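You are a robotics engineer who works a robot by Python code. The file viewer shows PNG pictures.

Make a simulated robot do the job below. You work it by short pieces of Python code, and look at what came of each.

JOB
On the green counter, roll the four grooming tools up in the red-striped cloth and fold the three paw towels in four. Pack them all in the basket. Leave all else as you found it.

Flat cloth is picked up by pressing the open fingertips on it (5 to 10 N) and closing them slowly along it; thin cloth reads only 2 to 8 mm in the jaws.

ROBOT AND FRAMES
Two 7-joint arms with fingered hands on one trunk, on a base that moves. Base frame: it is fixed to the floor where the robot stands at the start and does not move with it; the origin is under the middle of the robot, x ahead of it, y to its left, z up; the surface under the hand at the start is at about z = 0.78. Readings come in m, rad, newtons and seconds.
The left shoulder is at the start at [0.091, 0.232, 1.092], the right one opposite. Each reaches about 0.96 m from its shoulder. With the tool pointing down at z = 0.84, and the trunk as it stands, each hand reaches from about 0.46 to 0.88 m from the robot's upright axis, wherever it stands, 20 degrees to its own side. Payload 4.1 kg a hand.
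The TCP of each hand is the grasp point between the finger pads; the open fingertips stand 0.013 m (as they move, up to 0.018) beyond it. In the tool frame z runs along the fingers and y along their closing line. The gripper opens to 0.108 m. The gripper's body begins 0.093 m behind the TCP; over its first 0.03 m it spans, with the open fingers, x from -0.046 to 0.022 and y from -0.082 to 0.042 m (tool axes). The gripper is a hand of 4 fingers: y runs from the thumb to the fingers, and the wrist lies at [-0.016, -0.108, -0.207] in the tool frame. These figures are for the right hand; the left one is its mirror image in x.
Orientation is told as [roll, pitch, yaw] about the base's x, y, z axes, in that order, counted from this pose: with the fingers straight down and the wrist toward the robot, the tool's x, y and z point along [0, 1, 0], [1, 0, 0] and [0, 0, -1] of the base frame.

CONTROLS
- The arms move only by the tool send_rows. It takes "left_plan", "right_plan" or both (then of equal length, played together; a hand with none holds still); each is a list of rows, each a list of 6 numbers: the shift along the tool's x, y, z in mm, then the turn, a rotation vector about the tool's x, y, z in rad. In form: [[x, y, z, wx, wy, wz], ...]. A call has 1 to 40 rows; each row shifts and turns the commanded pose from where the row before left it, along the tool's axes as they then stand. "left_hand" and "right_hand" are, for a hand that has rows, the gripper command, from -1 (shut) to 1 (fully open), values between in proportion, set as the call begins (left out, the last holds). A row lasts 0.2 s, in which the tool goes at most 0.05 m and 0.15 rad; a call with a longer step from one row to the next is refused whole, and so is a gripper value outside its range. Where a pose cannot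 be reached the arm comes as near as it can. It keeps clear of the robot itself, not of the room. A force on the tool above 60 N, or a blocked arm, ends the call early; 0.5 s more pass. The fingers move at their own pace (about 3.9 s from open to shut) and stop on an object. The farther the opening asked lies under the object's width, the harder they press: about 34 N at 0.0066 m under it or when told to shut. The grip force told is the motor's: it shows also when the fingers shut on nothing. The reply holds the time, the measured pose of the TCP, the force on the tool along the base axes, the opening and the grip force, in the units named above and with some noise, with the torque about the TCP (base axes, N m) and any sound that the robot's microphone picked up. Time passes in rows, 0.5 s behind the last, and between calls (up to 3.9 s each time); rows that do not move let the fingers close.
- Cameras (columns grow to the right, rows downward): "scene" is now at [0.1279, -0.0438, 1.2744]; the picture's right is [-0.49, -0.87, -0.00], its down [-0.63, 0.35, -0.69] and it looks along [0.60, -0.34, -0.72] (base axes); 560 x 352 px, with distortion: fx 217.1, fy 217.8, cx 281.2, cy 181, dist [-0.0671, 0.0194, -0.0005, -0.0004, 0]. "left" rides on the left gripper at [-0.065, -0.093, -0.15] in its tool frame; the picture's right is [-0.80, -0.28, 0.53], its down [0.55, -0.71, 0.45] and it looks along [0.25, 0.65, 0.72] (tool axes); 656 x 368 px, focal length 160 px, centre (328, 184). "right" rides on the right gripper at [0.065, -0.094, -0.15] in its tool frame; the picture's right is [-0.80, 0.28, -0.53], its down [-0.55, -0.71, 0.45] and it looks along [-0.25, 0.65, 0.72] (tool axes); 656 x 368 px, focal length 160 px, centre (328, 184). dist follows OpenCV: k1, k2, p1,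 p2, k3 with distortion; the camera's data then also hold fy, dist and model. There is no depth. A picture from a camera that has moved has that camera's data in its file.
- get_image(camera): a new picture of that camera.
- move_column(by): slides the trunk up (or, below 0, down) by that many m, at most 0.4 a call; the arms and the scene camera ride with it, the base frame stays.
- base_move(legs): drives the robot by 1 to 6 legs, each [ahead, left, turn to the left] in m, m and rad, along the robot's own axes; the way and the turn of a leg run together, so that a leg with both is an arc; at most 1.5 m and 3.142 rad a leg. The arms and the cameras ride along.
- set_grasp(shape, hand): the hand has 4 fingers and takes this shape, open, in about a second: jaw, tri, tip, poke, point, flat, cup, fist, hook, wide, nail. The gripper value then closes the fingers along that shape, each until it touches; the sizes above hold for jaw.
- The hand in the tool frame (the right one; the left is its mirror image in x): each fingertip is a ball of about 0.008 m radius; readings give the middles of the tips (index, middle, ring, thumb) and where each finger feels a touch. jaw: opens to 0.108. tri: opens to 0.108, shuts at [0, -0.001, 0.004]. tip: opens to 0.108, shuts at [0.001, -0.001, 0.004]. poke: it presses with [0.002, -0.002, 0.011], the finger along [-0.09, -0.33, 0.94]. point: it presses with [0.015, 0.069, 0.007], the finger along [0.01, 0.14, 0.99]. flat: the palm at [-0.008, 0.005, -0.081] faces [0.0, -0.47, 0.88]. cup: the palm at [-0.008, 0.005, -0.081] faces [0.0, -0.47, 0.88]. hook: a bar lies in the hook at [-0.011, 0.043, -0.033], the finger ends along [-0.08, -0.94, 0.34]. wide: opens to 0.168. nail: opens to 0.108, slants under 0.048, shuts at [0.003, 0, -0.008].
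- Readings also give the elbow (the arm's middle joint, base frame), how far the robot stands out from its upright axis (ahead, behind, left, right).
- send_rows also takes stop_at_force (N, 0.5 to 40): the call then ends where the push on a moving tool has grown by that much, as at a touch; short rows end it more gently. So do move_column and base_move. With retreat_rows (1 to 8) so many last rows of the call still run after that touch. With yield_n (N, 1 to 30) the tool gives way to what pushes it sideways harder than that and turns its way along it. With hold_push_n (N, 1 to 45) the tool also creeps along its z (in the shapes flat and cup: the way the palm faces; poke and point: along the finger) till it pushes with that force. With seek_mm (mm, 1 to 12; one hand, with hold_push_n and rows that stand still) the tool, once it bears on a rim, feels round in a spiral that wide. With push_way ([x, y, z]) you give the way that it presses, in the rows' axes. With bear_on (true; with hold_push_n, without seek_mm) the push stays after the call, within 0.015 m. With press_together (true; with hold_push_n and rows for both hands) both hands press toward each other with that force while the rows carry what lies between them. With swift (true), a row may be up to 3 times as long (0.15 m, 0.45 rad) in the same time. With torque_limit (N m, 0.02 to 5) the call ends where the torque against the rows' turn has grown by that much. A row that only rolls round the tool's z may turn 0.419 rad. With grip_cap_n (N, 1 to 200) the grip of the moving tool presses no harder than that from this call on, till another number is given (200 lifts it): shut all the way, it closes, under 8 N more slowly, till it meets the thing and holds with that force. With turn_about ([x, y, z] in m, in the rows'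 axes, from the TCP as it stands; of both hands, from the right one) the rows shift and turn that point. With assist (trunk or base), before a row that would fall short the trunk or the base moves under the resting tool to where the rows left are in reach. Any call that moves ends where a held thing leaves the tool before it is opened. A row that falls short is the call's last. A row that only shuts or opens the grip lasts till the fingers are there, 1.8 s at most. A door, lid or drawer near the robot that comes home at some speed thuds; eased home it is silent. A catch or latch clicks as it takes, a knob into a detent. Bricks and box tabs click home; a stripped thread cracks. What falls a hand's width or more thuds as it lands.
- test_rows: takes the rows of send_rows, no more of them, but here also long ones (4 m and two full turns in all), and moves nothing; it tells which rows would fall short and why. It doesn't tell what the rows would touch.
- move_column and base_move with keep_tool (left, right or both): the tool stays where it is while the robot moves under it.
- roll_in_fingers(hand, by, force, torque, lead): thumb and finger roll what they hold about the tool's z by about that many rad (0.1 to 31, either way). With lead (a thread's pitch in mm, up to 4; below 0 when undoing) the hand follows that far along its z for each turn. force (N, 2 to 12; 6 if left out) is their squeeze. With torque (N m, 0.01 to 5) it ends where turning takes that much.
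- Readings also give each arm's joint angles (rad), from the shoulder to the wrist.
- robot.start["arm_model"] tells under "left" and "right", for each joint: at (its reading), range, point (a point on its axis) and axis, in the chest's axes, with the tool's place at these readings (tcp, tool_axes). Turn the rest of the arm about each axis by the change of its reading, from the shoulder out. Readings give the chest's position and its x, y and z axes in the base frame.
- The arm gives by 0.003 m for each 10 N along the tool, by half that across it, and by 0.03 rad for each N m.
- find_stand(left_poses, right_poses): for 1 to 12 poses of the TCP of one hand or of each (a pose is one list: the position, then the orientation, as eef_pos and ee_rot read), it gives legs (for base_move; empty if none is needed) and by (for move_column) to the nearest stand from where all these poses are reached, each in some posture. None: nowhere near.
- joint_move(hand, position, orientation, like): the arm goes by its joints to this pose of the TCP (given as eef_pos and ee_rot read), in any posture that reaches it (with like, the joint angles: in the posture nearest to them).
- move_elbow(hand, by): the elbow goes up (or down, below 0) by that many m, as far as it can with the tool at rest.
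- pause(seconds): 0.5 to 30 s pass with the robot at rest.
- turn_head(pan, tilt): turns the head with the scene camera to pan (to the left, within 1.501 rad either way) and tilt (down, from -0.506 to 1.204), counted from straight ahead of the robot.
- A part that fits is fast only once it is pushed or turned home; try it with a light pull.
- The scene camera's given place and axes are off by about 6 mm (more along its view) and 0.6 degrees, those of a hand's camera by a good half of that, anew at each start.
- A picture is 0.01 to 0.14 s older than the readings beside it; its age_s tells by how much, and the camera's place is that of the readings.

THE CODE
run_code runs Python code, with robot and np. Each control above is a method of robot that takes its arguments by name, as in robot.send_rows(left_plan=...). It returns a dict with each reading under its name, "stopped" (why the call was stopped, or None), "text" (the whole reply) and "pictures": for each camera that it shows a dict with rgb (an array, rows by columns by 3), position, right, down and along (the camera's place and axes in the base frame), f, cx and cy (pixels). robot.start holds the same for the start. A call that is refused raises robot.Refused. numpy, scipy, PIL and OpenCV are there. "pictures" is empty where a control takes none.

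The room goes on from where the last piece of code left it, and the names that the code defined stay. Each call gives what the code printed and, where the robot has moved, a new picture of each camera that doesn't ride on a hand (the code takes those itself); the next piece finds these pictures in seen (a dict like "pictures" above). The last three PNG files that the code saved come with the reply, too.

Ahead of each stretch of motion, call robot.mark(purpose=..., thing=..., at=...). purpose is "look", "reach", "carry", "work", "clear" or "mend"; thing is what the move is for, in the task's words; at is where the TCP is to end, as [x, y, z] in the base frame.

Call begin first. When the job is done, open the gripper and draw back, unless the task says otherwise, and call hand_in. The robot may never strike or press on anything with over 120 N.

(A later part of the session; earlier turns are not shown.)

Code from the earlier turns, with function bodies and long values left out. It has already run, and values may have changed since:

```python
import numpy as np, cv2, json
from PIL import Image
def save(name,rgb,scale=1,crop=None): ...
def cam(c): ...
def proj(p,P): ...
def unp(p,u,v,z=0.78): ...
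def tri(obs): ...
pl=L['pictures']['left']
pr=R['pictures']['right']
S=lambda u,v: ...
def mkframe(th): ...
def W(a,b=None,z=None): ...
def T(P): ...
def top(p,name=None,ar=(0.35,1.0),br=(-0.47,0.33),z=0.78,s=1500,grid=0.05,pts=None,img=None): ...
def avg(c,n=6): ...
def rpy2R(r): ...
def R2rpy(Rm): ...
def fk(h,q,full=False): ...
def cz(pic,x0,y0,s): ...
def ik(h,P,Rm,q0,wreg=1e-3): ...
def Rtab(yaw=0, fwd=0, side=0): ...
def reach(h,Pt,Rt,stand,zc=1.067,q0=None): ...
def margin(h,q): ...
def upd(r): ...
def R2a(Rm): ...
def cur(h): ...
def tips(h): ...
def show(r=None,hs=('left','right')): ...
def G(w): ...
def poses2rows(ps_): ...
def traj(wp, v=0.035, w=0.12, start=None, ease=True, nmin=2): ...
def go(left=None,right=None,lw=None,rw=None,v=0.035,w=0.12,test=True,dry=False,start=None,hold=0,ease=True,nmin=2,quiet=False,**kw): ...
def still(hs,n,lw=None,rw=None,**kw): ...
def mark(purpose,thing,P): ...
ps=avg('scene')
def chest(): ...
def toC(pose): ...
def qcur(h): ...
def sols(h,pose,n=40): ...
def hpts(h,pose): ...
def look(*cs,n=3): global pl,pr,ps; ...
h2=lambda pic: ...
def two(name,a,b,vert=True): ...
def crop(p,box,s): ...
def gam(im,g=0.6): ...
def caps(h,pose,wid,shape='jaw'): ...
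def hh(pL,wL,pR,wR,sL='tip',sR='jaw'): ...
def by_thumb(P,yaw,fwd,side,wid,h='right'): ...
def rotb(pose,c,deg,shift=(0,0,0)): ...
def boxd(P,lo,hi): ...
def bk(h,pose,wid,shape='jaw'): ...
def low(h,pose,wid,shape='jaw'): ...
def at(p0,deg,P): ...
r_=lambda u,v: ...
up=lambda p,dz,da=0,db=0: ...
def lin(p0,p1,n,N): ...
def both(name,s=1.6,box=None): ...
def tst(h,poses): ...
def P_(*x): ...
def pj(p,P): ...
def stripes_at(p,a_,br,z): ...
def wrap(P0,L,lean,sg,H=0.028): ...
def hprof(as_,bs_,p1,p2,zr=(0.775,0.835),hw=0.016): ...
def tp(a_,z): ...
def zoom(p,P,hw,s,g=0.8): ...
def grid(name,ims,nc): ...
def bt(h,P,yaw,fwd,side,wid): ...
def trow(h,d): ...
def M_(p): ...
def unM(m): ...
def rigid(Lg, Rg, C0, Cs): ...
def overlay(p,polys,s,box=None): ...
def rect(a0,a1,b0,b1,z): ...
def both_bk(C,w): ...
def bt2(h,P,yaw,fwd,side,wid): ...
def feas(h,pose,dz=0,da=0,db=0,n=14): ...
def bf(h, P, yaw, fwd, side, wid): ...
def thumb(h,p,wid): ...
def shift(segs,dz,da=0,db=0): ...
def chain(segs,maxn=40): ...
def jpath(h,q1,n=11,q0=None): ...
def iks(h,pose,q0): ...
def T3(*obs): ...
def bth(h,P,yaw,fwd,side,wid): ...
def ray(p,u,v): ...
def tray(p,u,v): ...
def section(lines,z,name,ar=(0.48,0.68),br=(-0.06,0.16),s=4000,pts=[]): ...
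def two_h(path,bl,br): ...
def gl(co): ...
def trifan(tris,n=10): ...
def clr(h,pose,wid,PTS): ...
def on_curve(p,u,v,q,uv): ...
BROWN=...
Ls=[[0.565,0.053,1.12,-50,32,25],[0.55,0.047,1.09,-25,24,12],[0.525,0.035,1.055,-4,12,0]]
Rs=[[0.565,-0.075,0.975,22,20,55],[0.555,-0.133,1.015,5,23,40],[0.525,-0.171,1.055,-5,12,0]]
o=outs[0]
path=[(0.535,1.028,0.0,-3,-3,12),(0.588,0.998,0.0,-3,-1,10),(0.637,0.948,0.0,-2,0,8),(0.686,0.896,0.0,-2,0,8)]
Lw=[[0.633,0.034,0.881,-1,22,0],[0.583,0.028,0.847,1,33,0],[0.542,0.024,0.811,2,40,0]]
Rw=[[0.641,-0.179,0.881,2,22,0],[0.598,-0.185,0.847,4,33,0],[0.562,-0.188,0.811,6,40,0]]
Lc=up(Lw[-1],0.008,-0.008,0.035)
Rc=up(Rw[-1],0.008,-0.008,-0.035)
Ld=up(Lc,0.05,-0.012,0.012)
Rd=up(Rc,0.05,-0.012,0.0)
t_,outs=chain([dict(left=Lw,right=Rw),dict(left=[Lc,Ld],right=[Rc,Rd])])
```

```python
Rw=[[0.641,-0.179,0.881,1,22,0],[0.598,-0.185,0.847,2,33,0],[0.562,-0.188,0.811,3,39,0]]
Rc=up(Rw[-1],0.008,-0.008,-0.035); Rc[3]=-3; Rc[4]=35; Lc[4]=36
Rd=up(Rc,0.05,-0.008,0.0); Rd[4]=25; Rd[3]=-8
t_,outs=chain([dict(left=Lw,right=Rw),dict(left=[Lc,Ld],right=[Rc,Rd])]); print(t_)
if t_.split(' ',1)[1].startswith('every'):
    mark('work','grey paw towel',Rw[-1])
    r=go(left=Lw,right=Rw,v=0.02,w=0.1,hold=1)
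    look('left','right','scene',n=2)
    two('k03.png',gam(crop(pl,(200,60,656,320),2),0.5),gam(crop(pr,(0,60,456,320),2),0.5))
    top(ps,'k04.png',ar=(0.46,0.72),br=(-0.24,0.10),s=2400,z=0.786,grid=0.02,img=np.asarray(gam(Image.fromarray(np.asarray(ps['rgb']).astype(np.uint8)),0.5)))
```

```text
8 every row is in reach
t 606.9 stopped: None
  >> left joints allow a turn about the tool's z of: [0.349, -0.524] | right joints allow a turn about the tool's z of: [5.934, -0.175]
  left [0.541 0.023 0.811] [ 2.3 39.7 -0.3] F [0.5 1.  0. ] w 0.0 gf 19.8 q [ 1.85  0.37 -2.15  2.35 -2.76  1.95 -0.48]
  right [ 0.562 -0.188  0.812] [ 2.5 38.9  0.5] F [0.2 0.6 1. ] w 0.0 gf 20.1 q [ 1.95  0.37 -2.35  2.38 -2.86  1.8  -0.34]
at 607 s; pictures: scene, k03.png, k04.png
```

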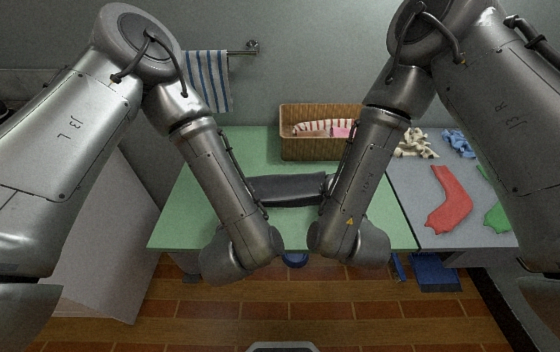

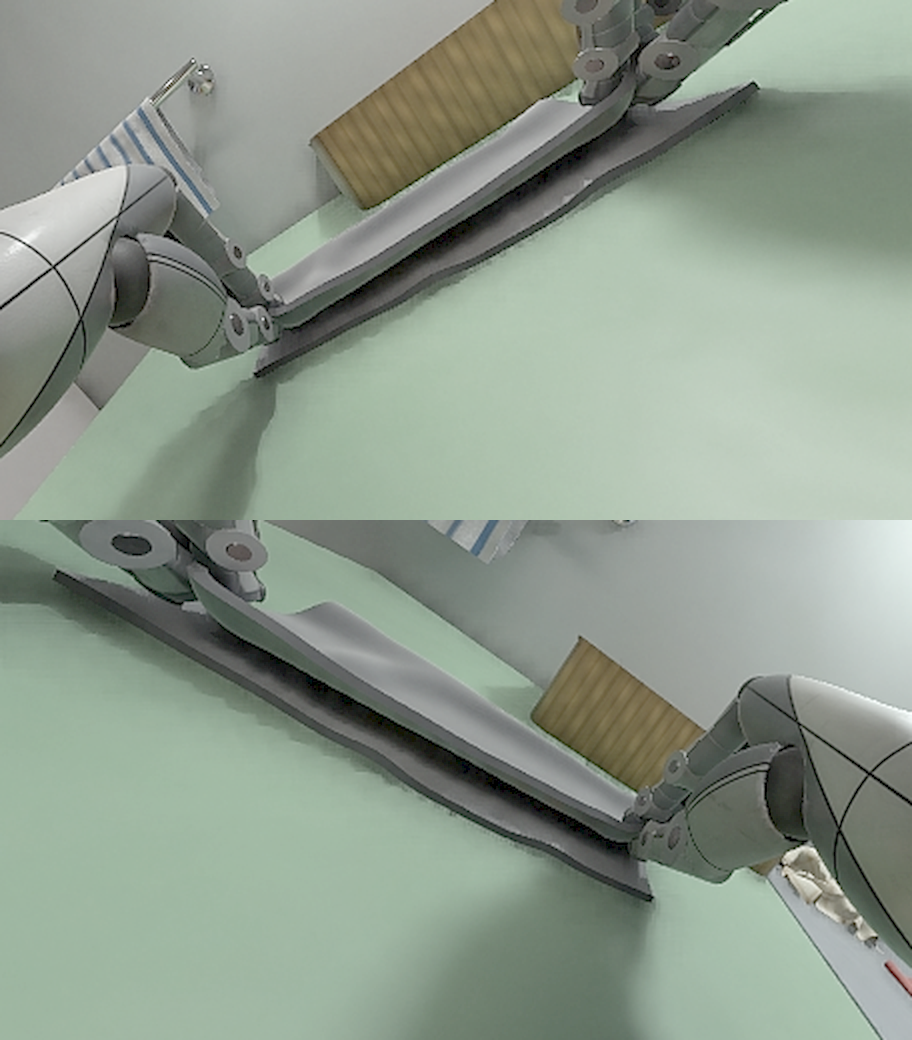

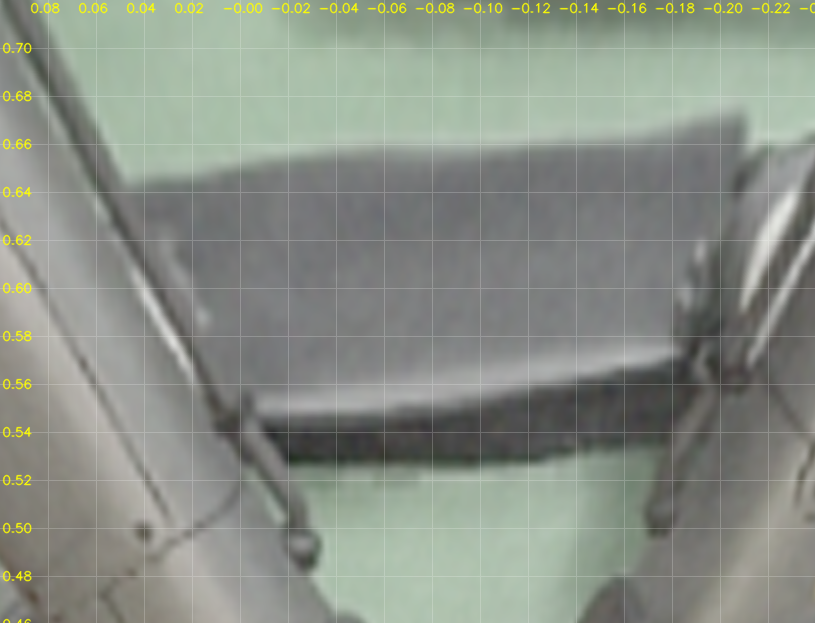

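```python
La=cur('left');Ra=cur('right')
Lb=up(La,0.001,0.0); Rb=up(Ra,0.001,-0.002)
Lp=[[0.535,0.13,0.905,0,20,0],[0.55,0.20,0.935,0,14,0],[0.56,0.235,0.95,0,10,0]]
Rs=[[0.555,-0.185,0.895,-28,14,0],[0.578,-0.125,0.893,-60,5,0],[0.597,-0.076,0.86,-85,0,0]]
t_,outs=chain([dict(left=[Lb,Lc,Ld],right=[Rb,Rc,Rd]),dict(left=Lp,right=Rs),dict(right=[[0.597,-0.076,0.797,-85,1,0]])]); print(t_[:300])
o=outs[1]; print([float(hh(l,0.05,r_,0.07,'jaw','jaw')[0]) for l,r_ in zip(o['left'],o['right'])])
if t_.split(' ',1)[1].startswith('every'):
    mark('clear','grey paw towel',Rd)
    r=go(left=[Lb],right=[Rb],lw=0.022,rw=0.022,nmin=4,ease=False,quiet=True)
    r=go(left=[Lc,Ld],right=[Rc,Rd],v=[0.012,0.022],w=0.08,quiet=True)
    mark('reach','grey paw towel',Rs[-1])
    r=go(left=Lp,right=Rs,lw=0.108,rw=0.07,v=0.035,w=0.13,hold=1)
    look('left','right','scene',n=3)
    grid('k05.png',[Image.fromarray(top(q,None,ar=(0.48,0.72),br=(-0.24,0.10),s=2000,z=0.789,grid=0.02,img=np.asarray(gam(Image.fromarray(np.asarray(q['rgb']).astype(np.uint8)),0.55)))) for q in (pr,ps,pl)],2)
```

```text
16 every row is in reach
[0.1006, 0.1017, 0.105, 0.1093, 0.1163, 0.1085, 0.1025, 0.1, 0.1005, 0.1027, 0.1061, 0.1122]
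t 614.4 stopped: None
  >> left joints allow a turn about the tool's z of: [0.349, -5.411] | right joints allow a turn about the tool's z of: [5.061, -2.094]
  left [0.56  0.236 0.949] [ 0.3 10.  -0.3] F [-0.6 -1.9 -0.9] w 0.1044 gf 0.1 q [ 2.39  1.51 -2.39  2.21 -2.06  0.74 -1.79]
  right [ 0.598 -0.077  0.86 ] [-85.1   0.1  -0.2] F [1.  0.3 1.2] w 0.0698 gf 0.0 q [ 2.05  0.31 -2.09  1.31 -1.15  1.55 -0.54]
at 614 s; pictures: scene, k05.png
```

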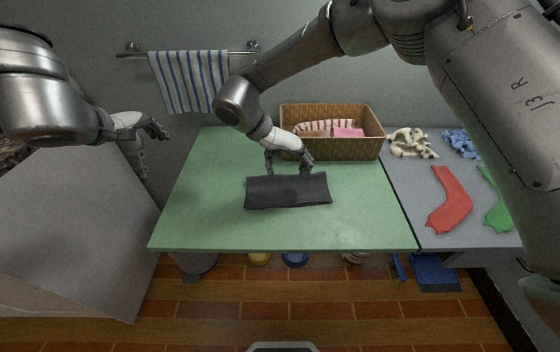

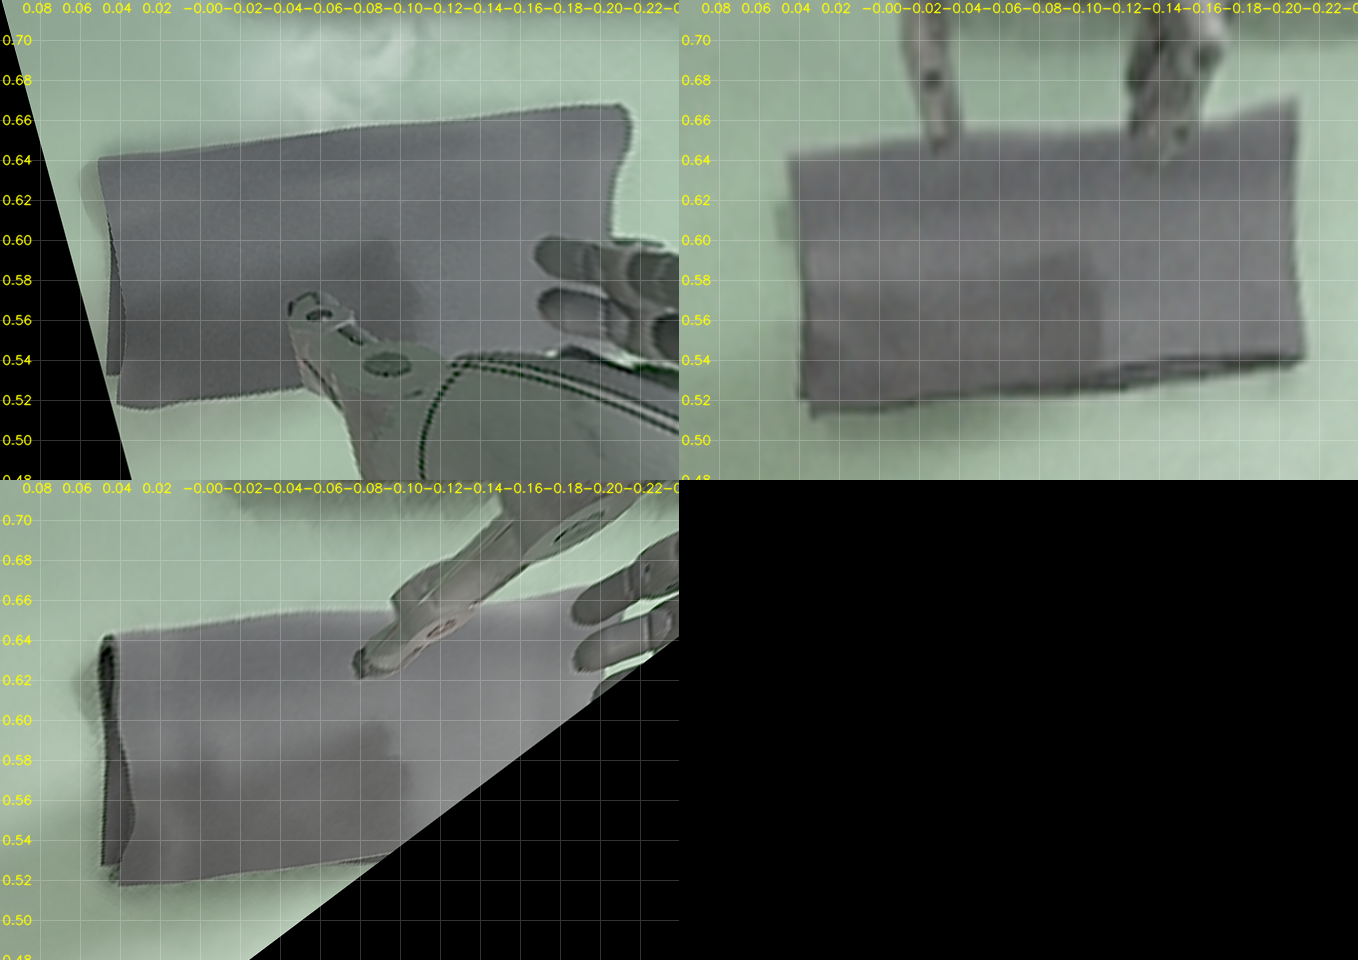

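```python
gp=[0.594,-0.077,0.801,-84.5,1.2,0]
r=go(right=[gp],v=0.025,w=0.1,quiet=True)
r=still(['right'],5,hold_push_n=8)
mark('work','grey paw towel',gp)
r=still(['right'],15,rw=0.0,hold_push_n=8,grip_cap_n=20)
look('left','right','scene',n=1)
Cc=(0.594,-0.077,0.80)
grid('k06.png',[zoom(pl,Cc,90,3.4,0.5),zoom(pr,Cc,110,2.8,0.5),zoom(ps,Cc,55,5.5,0.5)],3)
top(ps,'k07.png',ar=(0.48,0.72),br=(-0.24,0.10),s=2000,z=0.789,grid=0.02,img=np.asarray(gam(Image.fromarray(np.asarray(ps['rgb']).astype(np.uint8)),0.55)))
```

```text
t 617.1 stopped: None
  >> left_mean force: [-0.98, -1.48, -0.09] | right_mean force: [1.37, 0.33, 3.4] | right joints allow a turn about the tool's z of: [5.061, -4.189]
  right [ 0.595 -0.077  0.797] [-84.6   1.2   0.1] F [1.3 1.  5.8] w 0.0688 gf 0.0 q [ 1.96  0.24 -2.12  1.28 -1.21  1.49 -0.48]
t 623.6 stopped: None
  >> left_mean force: [-1.04, -1.03, 0.05] | right_mean force: [0.82, 2.0, 7.75] | right joints allow a turn about the tool's z of: [5.061, -4.189]
  right [ 0.594 -0.076  0.798] [-84.6   1.    0. ] F [0.1 2.6 7.5] w 0.0 gf 20.1 q [ 1.96  0.24 -2.12  1.29 -1.21  1.49 -0.48]
at 624 s; pictures: scene, k06.png, k07.png
```

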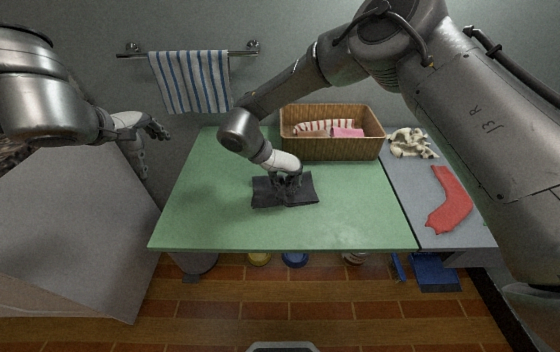

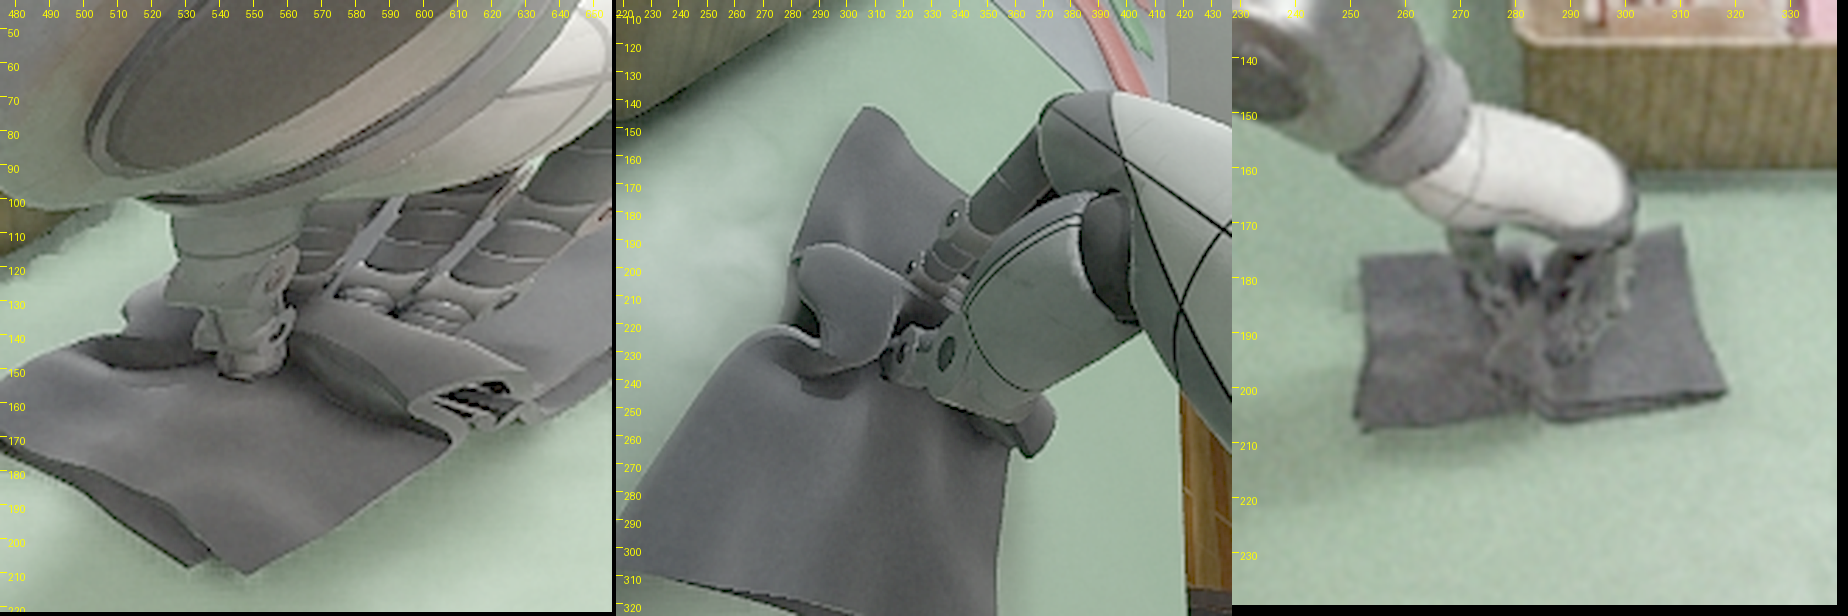

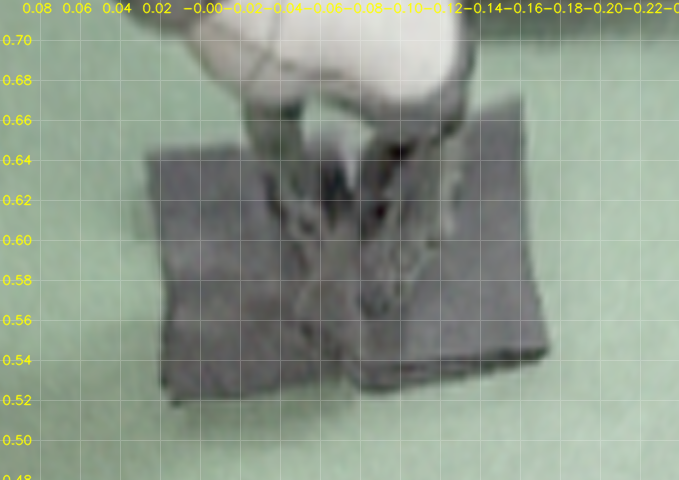

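```python
print(cur('right'))
mark('carry','grey paw towel',[0.803,-0.228,0.856])
r=go(right=[[0.594,-0.076,0.83,-84.5,0,0],[0.602,-0.078,0.95,-86,0,0]],v=[0.012,0.025],w=0.1,hold=2)
look('left','right','scene',n=1)
Cc=(0.60,-0.078,0.89)
grid('k08.png',[zoom(pl,Cc,110,2.8,0.5),zoom(pr,Cc,100,3,0.5),zoom(ps,Cc,55,5.5,0.5)],3)
```

```text
[  0.594  -0.076   0.798 -84.626   0.974   0.   ]
t 626.3 stopped: None
  >> left_mean force: [-1.06, -1.12, 0.19] | right_mean force: [-1.78, 0.86, 0.64] | right joints allow a turn about the tool's z of: [4.014, -2.443]
  right [ 0.602 -0.078  0.947] [-86.    0.3   0.3] F [-2.   0.   0.6] w 0.0 gf 19.8 q [ 2.15  0.38 -2.04  1.29 -1.11  1.67 -0.61]
at 629 s; pictures: scene, k08.png
```

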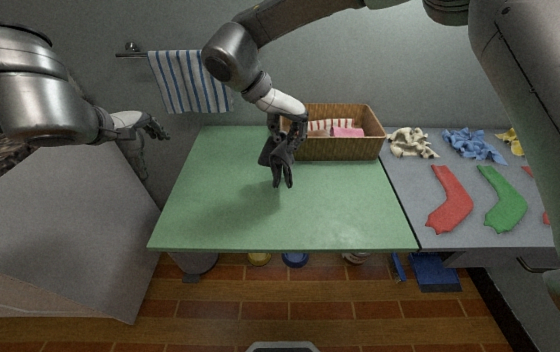

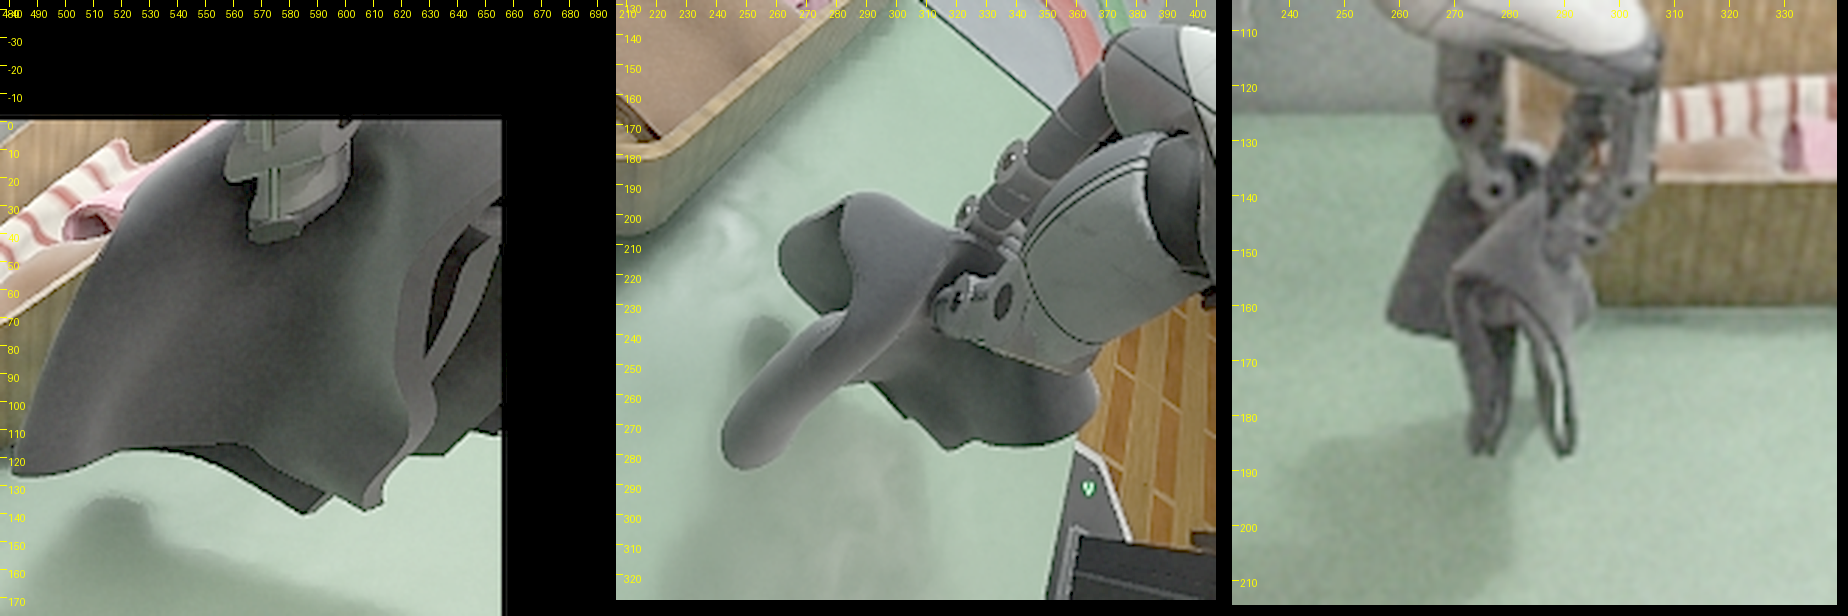

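```python
A1=[[0.645,-0.095,1.01,-88,-8,0],[0.74,-0.13,1.025,-90,-22,2],[0.80,-0.155,0.995,-90,-33,2],[0.802,-0.160,0.945,-90,-38,2]]
A2=[[0.802,-0.146,0.915,-90,-40,1],[0.802,-0.186,0.888,-90,-43,1],[0.802,-0.226,0.855,-90,-50,0]]
t_,outs=chain([dict(right=A1),dict(right=A2),dict(right=[[0.801,-0.262,0.872,-90,-50,0],[0.785,-0.265,0.94,-90,-35,0]])]); print(t_)
print([bk('right',q,0.0) for q in A1+A2],clr('right',A2[-1],0,BROWN),clr('right',A2[-1],0.03,BROWN))
if t_.split(' ',1)[1].startswith('every'):
    r=go(right=A1,v=0.03,w=0.1,hold=1)
    look('right','scene',n=1)
    Cc=(0.8,-0.14,0.87)
    grid('k09.png',[zoom(pr,Cc,110,3.5,0.55),zoom(ps,Cc,45,8.5,0.55)],2)
```

```text
14 every row is in reach
[0.1282, 0.1233, 0.1004, 0.0581, 0.0395, 0.0344, 0.0211] (0.0129, 6) (0.0007, 6)
t 633.2 stopped: None
  >> right joints allow a turn about the tool's z of: [0.175, -1.92]
  right [ 0.802 -0.16   0.944] [-90.3 -38.1   1.8] F [-1.1  1.3  0.4] w 0.0 gf 20.5 q [ 1.79  0.58 -1.89  0.66 -0.95  1.45 -1.2 ]
at 634 s; pictures: scene, k09.png
```

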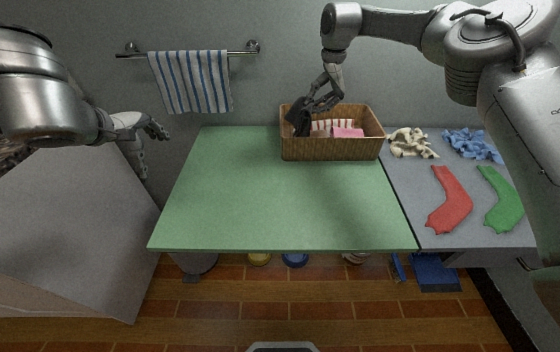

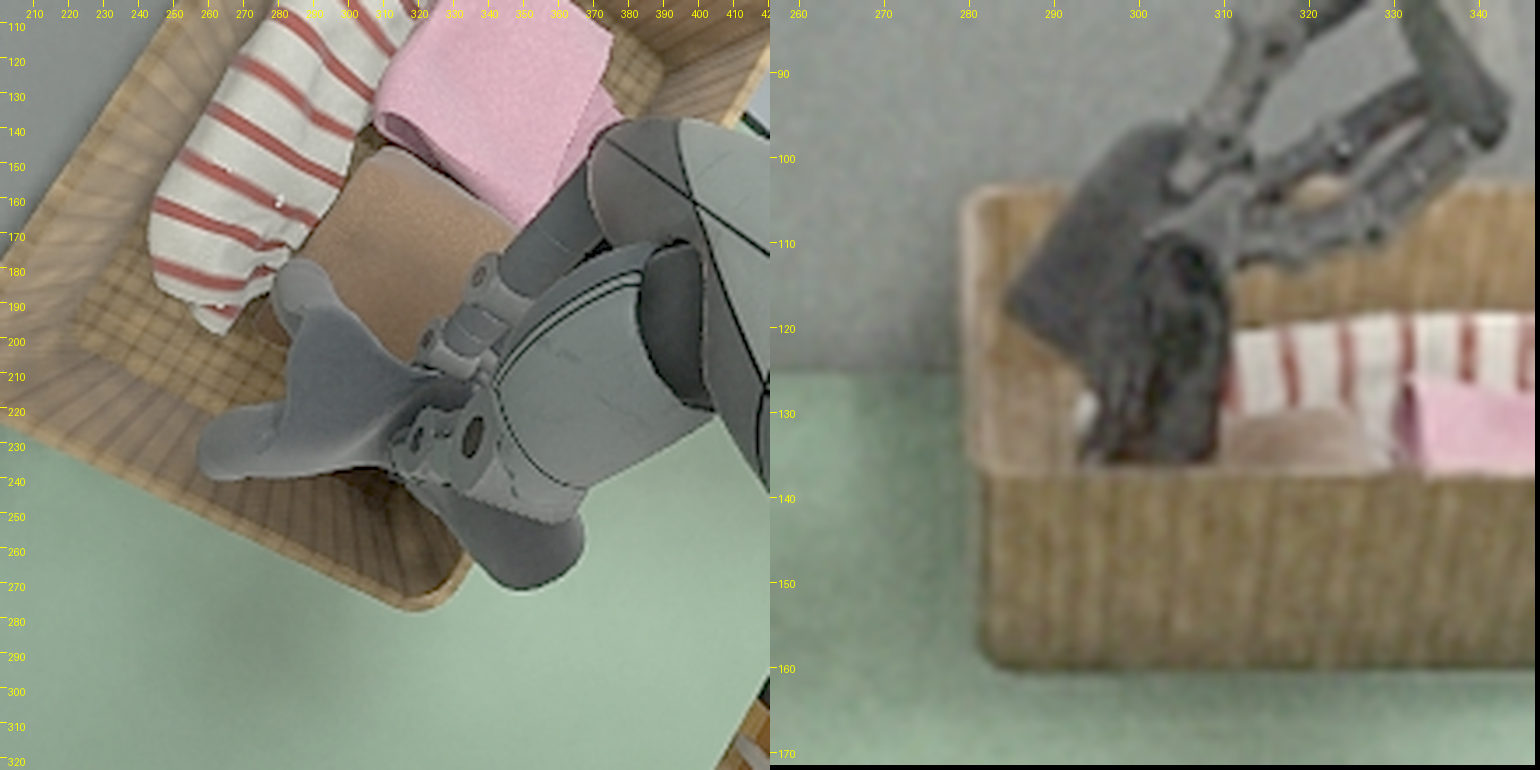

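```python
A2=[[0.802,-0.146,0.913,-90,-40,1],[0.802,-0.186,0.888,-90,-44,1],[0.802,-0.226,0.856,-90,-52,0]]
r=go(right=A2,v=0.015,w=0.1,hold=1)
look('right','scene',n=2)
Cc=(0.8,-0.18,0.82)
grid('k10.png',[zoom(pr,Cc,130,3.2,0.55),zoom(ps,Cc,45,8.5,0.55)],2)
top(pr,'k11.png',ar=(0.70,0.95),br=(-0.36,-0.04),s=2400,z=0.815,grid=0.02,img=np.asarray(gam(Image.fromarray(np.asarray(pr['rgb']).astype(np.uint8)),0.6)))
```

```text
t 636.8 stopped: None
  >> right joints allow a turn about the tool's z of: [0.349, -1.571]
  right [ 0.801 -0.227  0.856] [-89.2 -52.    0.6] F [-1.9  0.2 -0.7] w 0.0 gf 20.2 q [ 1.55  0.74 -1.76  0.73 -0.87  1.28 -1.41]
at 637 s; pictures: scene, k10.png, k11.png
```

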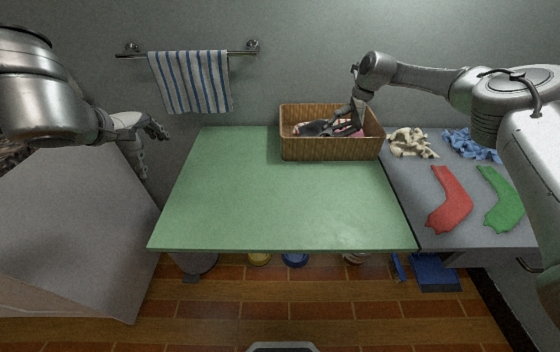

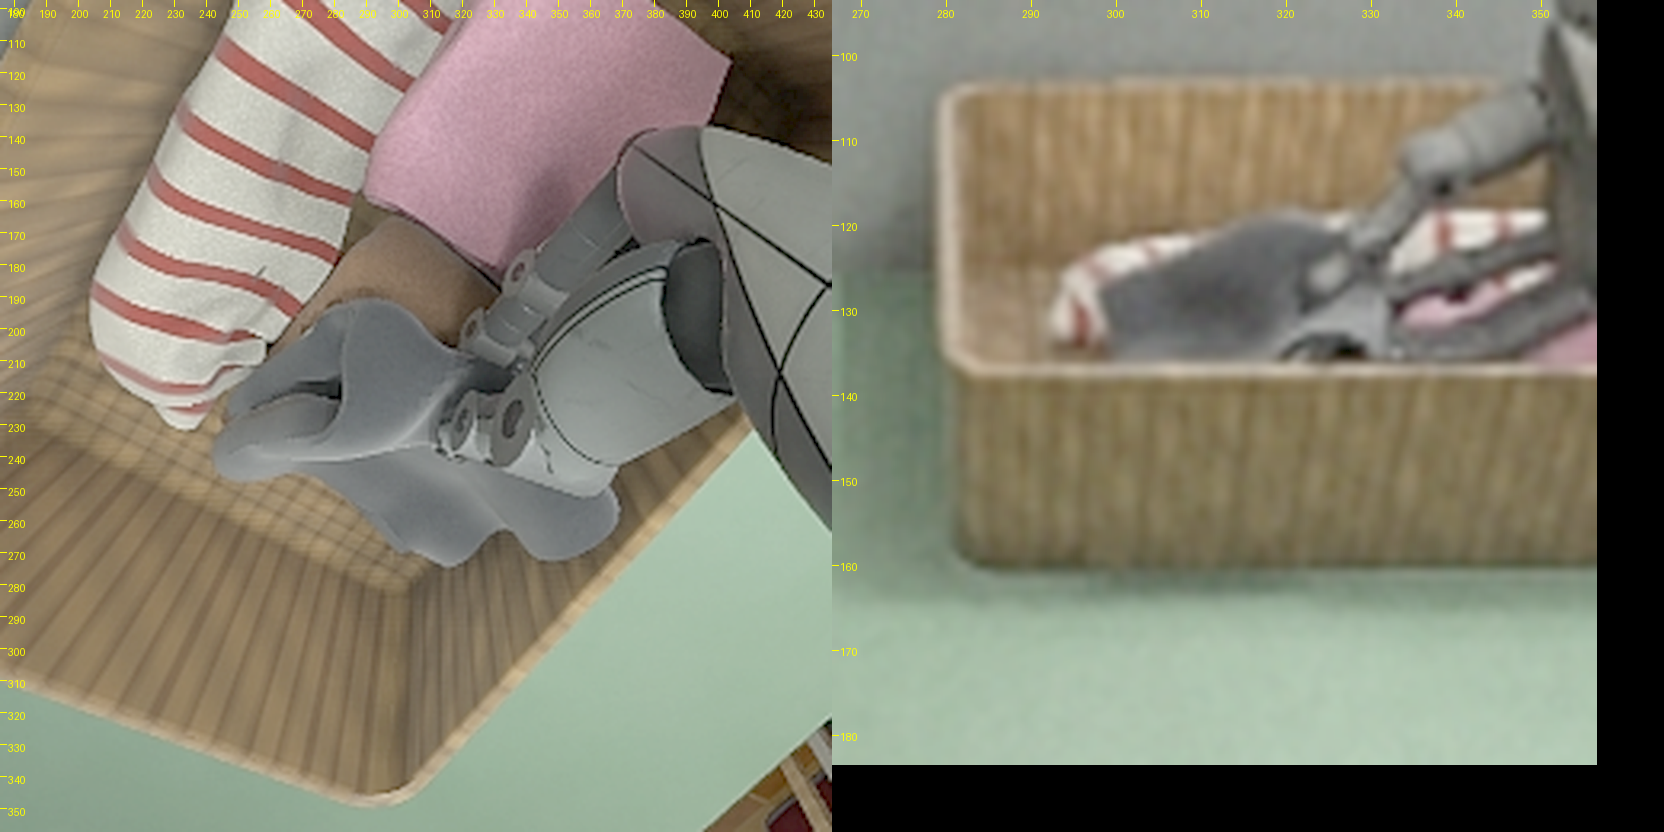

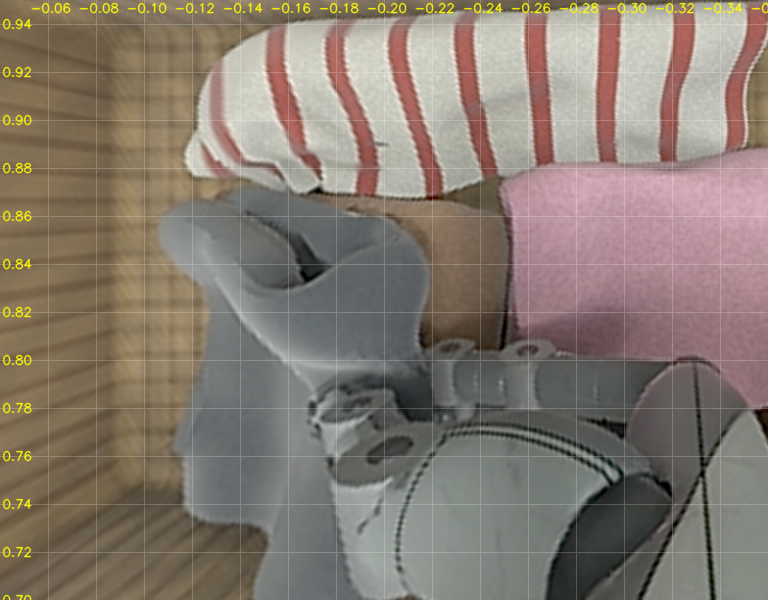

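```python
B2=[0.801,-0.266,0.878,-90,-50,0]; B3=[0.785,-0.268,0.945,-90,-35,0]
print([bk('right',q,0.03) for q in (B2,B3)])
mark('clear','grey paw towel',B3)
r=go(right=[[0.801,-0.231,0.857,-90,-52,0]],rw=0.03,nmin=5,ease=False,quiet=True)
r=go(right=[B2,B3],v=[0.012,0.025],w=0.1,hold=1)
look('right','scene',n=3)
Cc=(0.8,-0.19,0.82)
grid('k12.png',[zoom(pr,Cc,85,4.7,0.55),zoom(ps,Cc,45,8.5,0.55)],2)
top(pr,'k13.png',ar=(0.70,0.95),br=(-0.40,-0.04),s=2400,z=0.825,grid=0.02,img=np.asarray(gam(Image.fromarray(np.asarray(pr['rgb']).astype(np.uint8)),0.6)))
```

```text
[0.0287, 0.0417]
t 640.5 stopped: None
  >> right joints allow a turn about the tool's z of: [0.349, -1.745]
  right [ 0.785 -0.268  0.946] [-89.9 -35.1   0.3] F [-0.9  1.1 -0.7] w 0.0324 gf 0.0 q [ 1.79  0.78 -1.91  0.8  -1.01  1.46 -1.3 ]
at 640 s; pictures: scene, k12.png, k13.png
```

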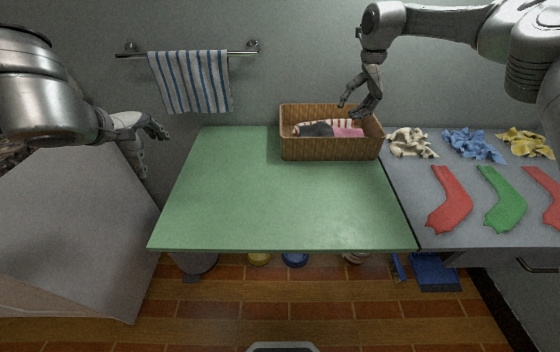

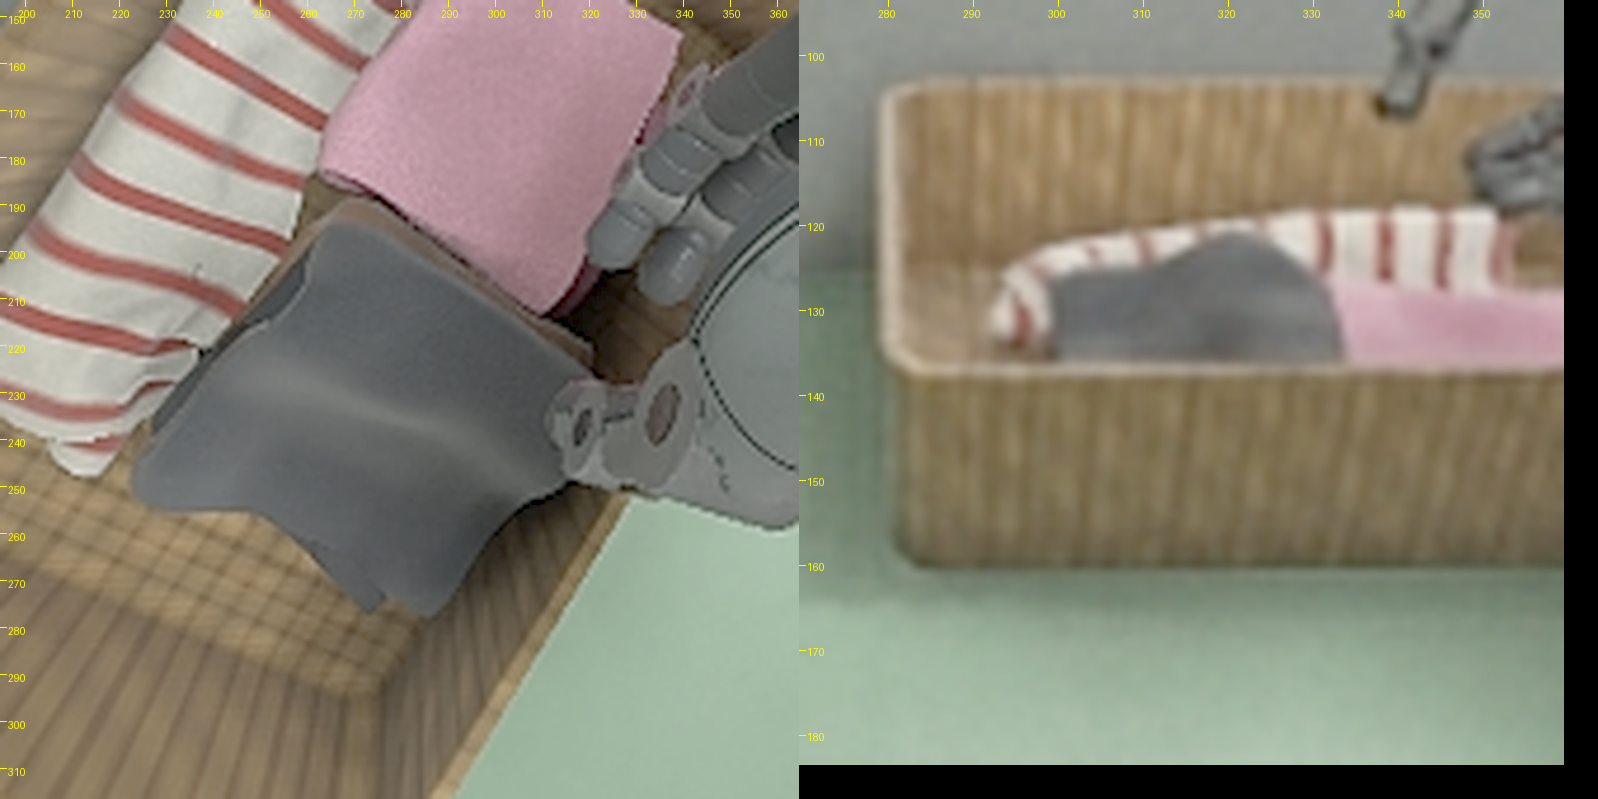

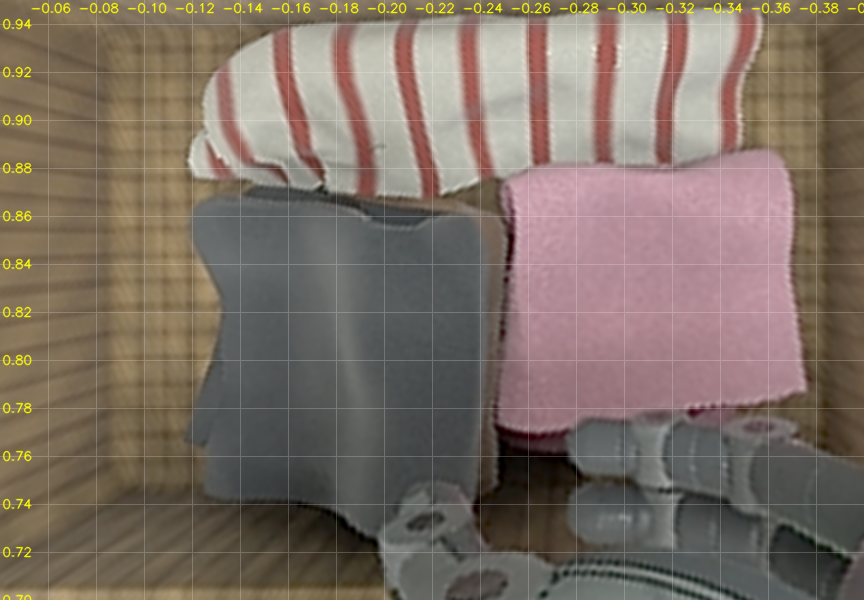

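```python
look('right','scene',n=8)
PRk=pr
sil=[(300,125),(308,124.5),(313,123.5),(317,121.7),(321,120.8),(325,122),(329,125.5),(332,130),(333,136)]
for u_,v_ in [(224,246),(240,226),(251,215),(258,207),(260,200),(264,194.5),(269,194)]: on_curve(pr,u_,v_,ps,sil)
zoom(pr,(0.81,-0.2,0.83),60,8,0.5).save('k14.png')
zoom(ps,(0.81,-0.23,0.83),55,9,0.55).save('k15.png')
```

```text
[ 0.866 -0.137  0.838] 0.8
[ 0.863 -0.176  0.844] 0.0
[ 0.858 -0.203  0.858] 0.0
[ 0.857 -0.219  0.859] 0.0
[ 0.86  -0.228  0.854] 0.0
[ 0.86  -0.237  0.846] 0.0
[ 0.854 -0.242  0.845] 0.0
at 640 s; pictures: k14.png, k15.png
```

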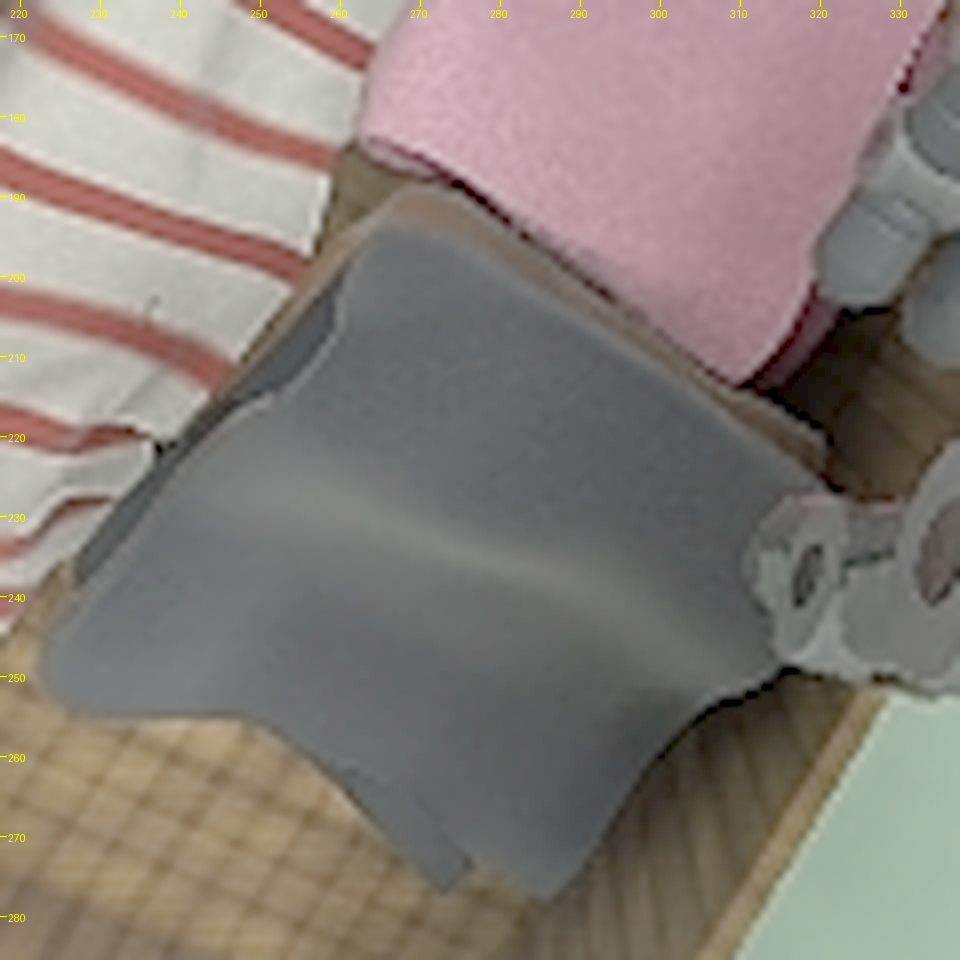

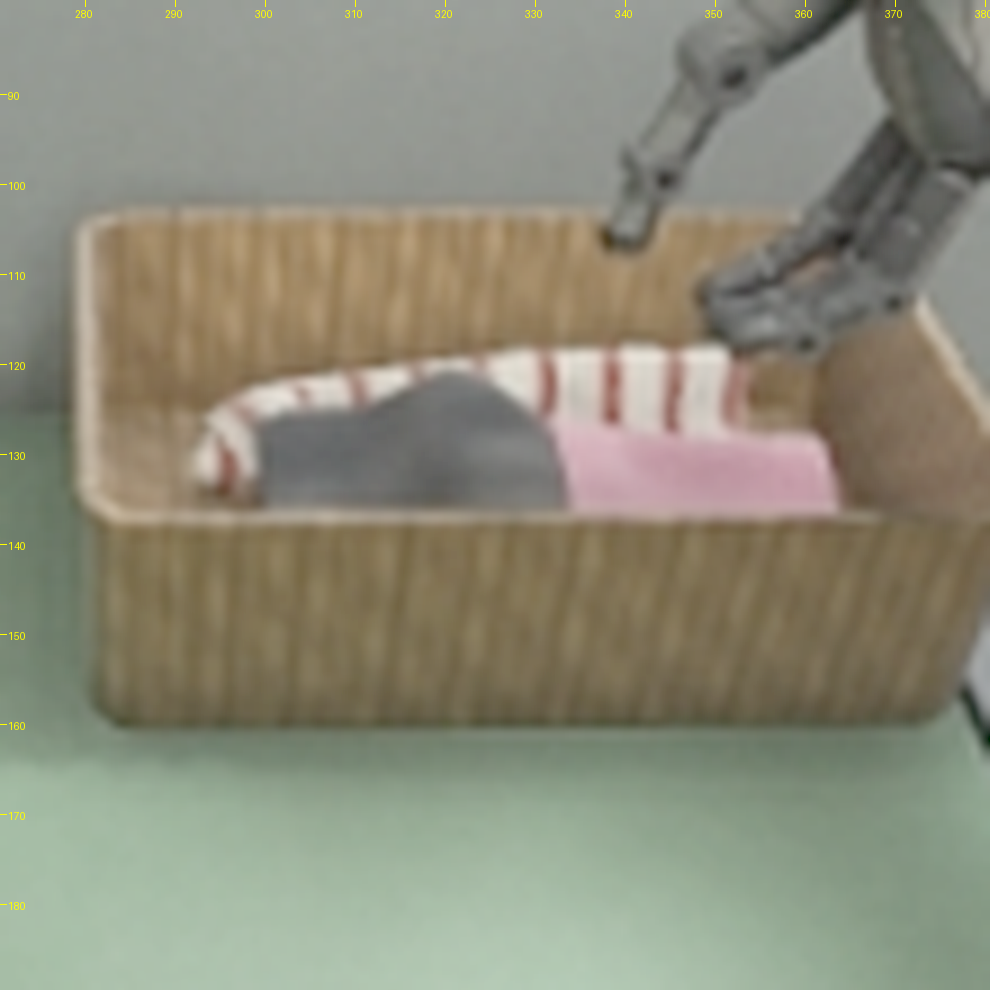

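```python
Rw=[[0.74,-0.275,0.99,-65,-20,0],[0.64,-0.31,0.99,-25,0,0],[0.57,-0.36,0.96,0,10,0]]
t_,outs=chain([dict(right=Rw,v=0.035,w=0.13)]); print(t_, min(bk('right',q,0.108) for q in outs[0]['right'][2:]))
if t_.split(' ',1)[1].startswith('every'):
    mark('clear','basket',Rw[-1])
    r=go(right=Rw,rw=0.108,v=0.035,w=0.13,hold=6)
    look('left','right','scene',n=4)
    gam(crop(ps,(0,0,560,352),2.4),0.8).save('k16.png')
    both('k17.png',1.5)
    s0=robot.start['pictures']['scene']
    grid('k18.png',[Image.fromarray(top(q,None,ar=(0.36,1.0),br=(-0.95,0.35),s=800,grid=0.1)) for q in (s0,ps)],1)
```

```text
14 every row is in reach 0.0515
t 645.5 stopped: None
  >> left_mean force: [-1.47, -1.42, -0.13] | right_mean force: [-0.87, -0.46, -0.69] | right joints allow a turn about the tool's z of: [5.585, -0.349]
  right [ 0.57  -0.359  0.96 ] [-0.  10.  -0.2] F [-1.2 -0.6 -0.7] w 0.104 gf 0.1 q [ 2.15  1.56 -2.05  2.19 -2.01  0.88 -1.88]
at 646 s; pictures: scene, k16.png, k17.png, k18.png
```

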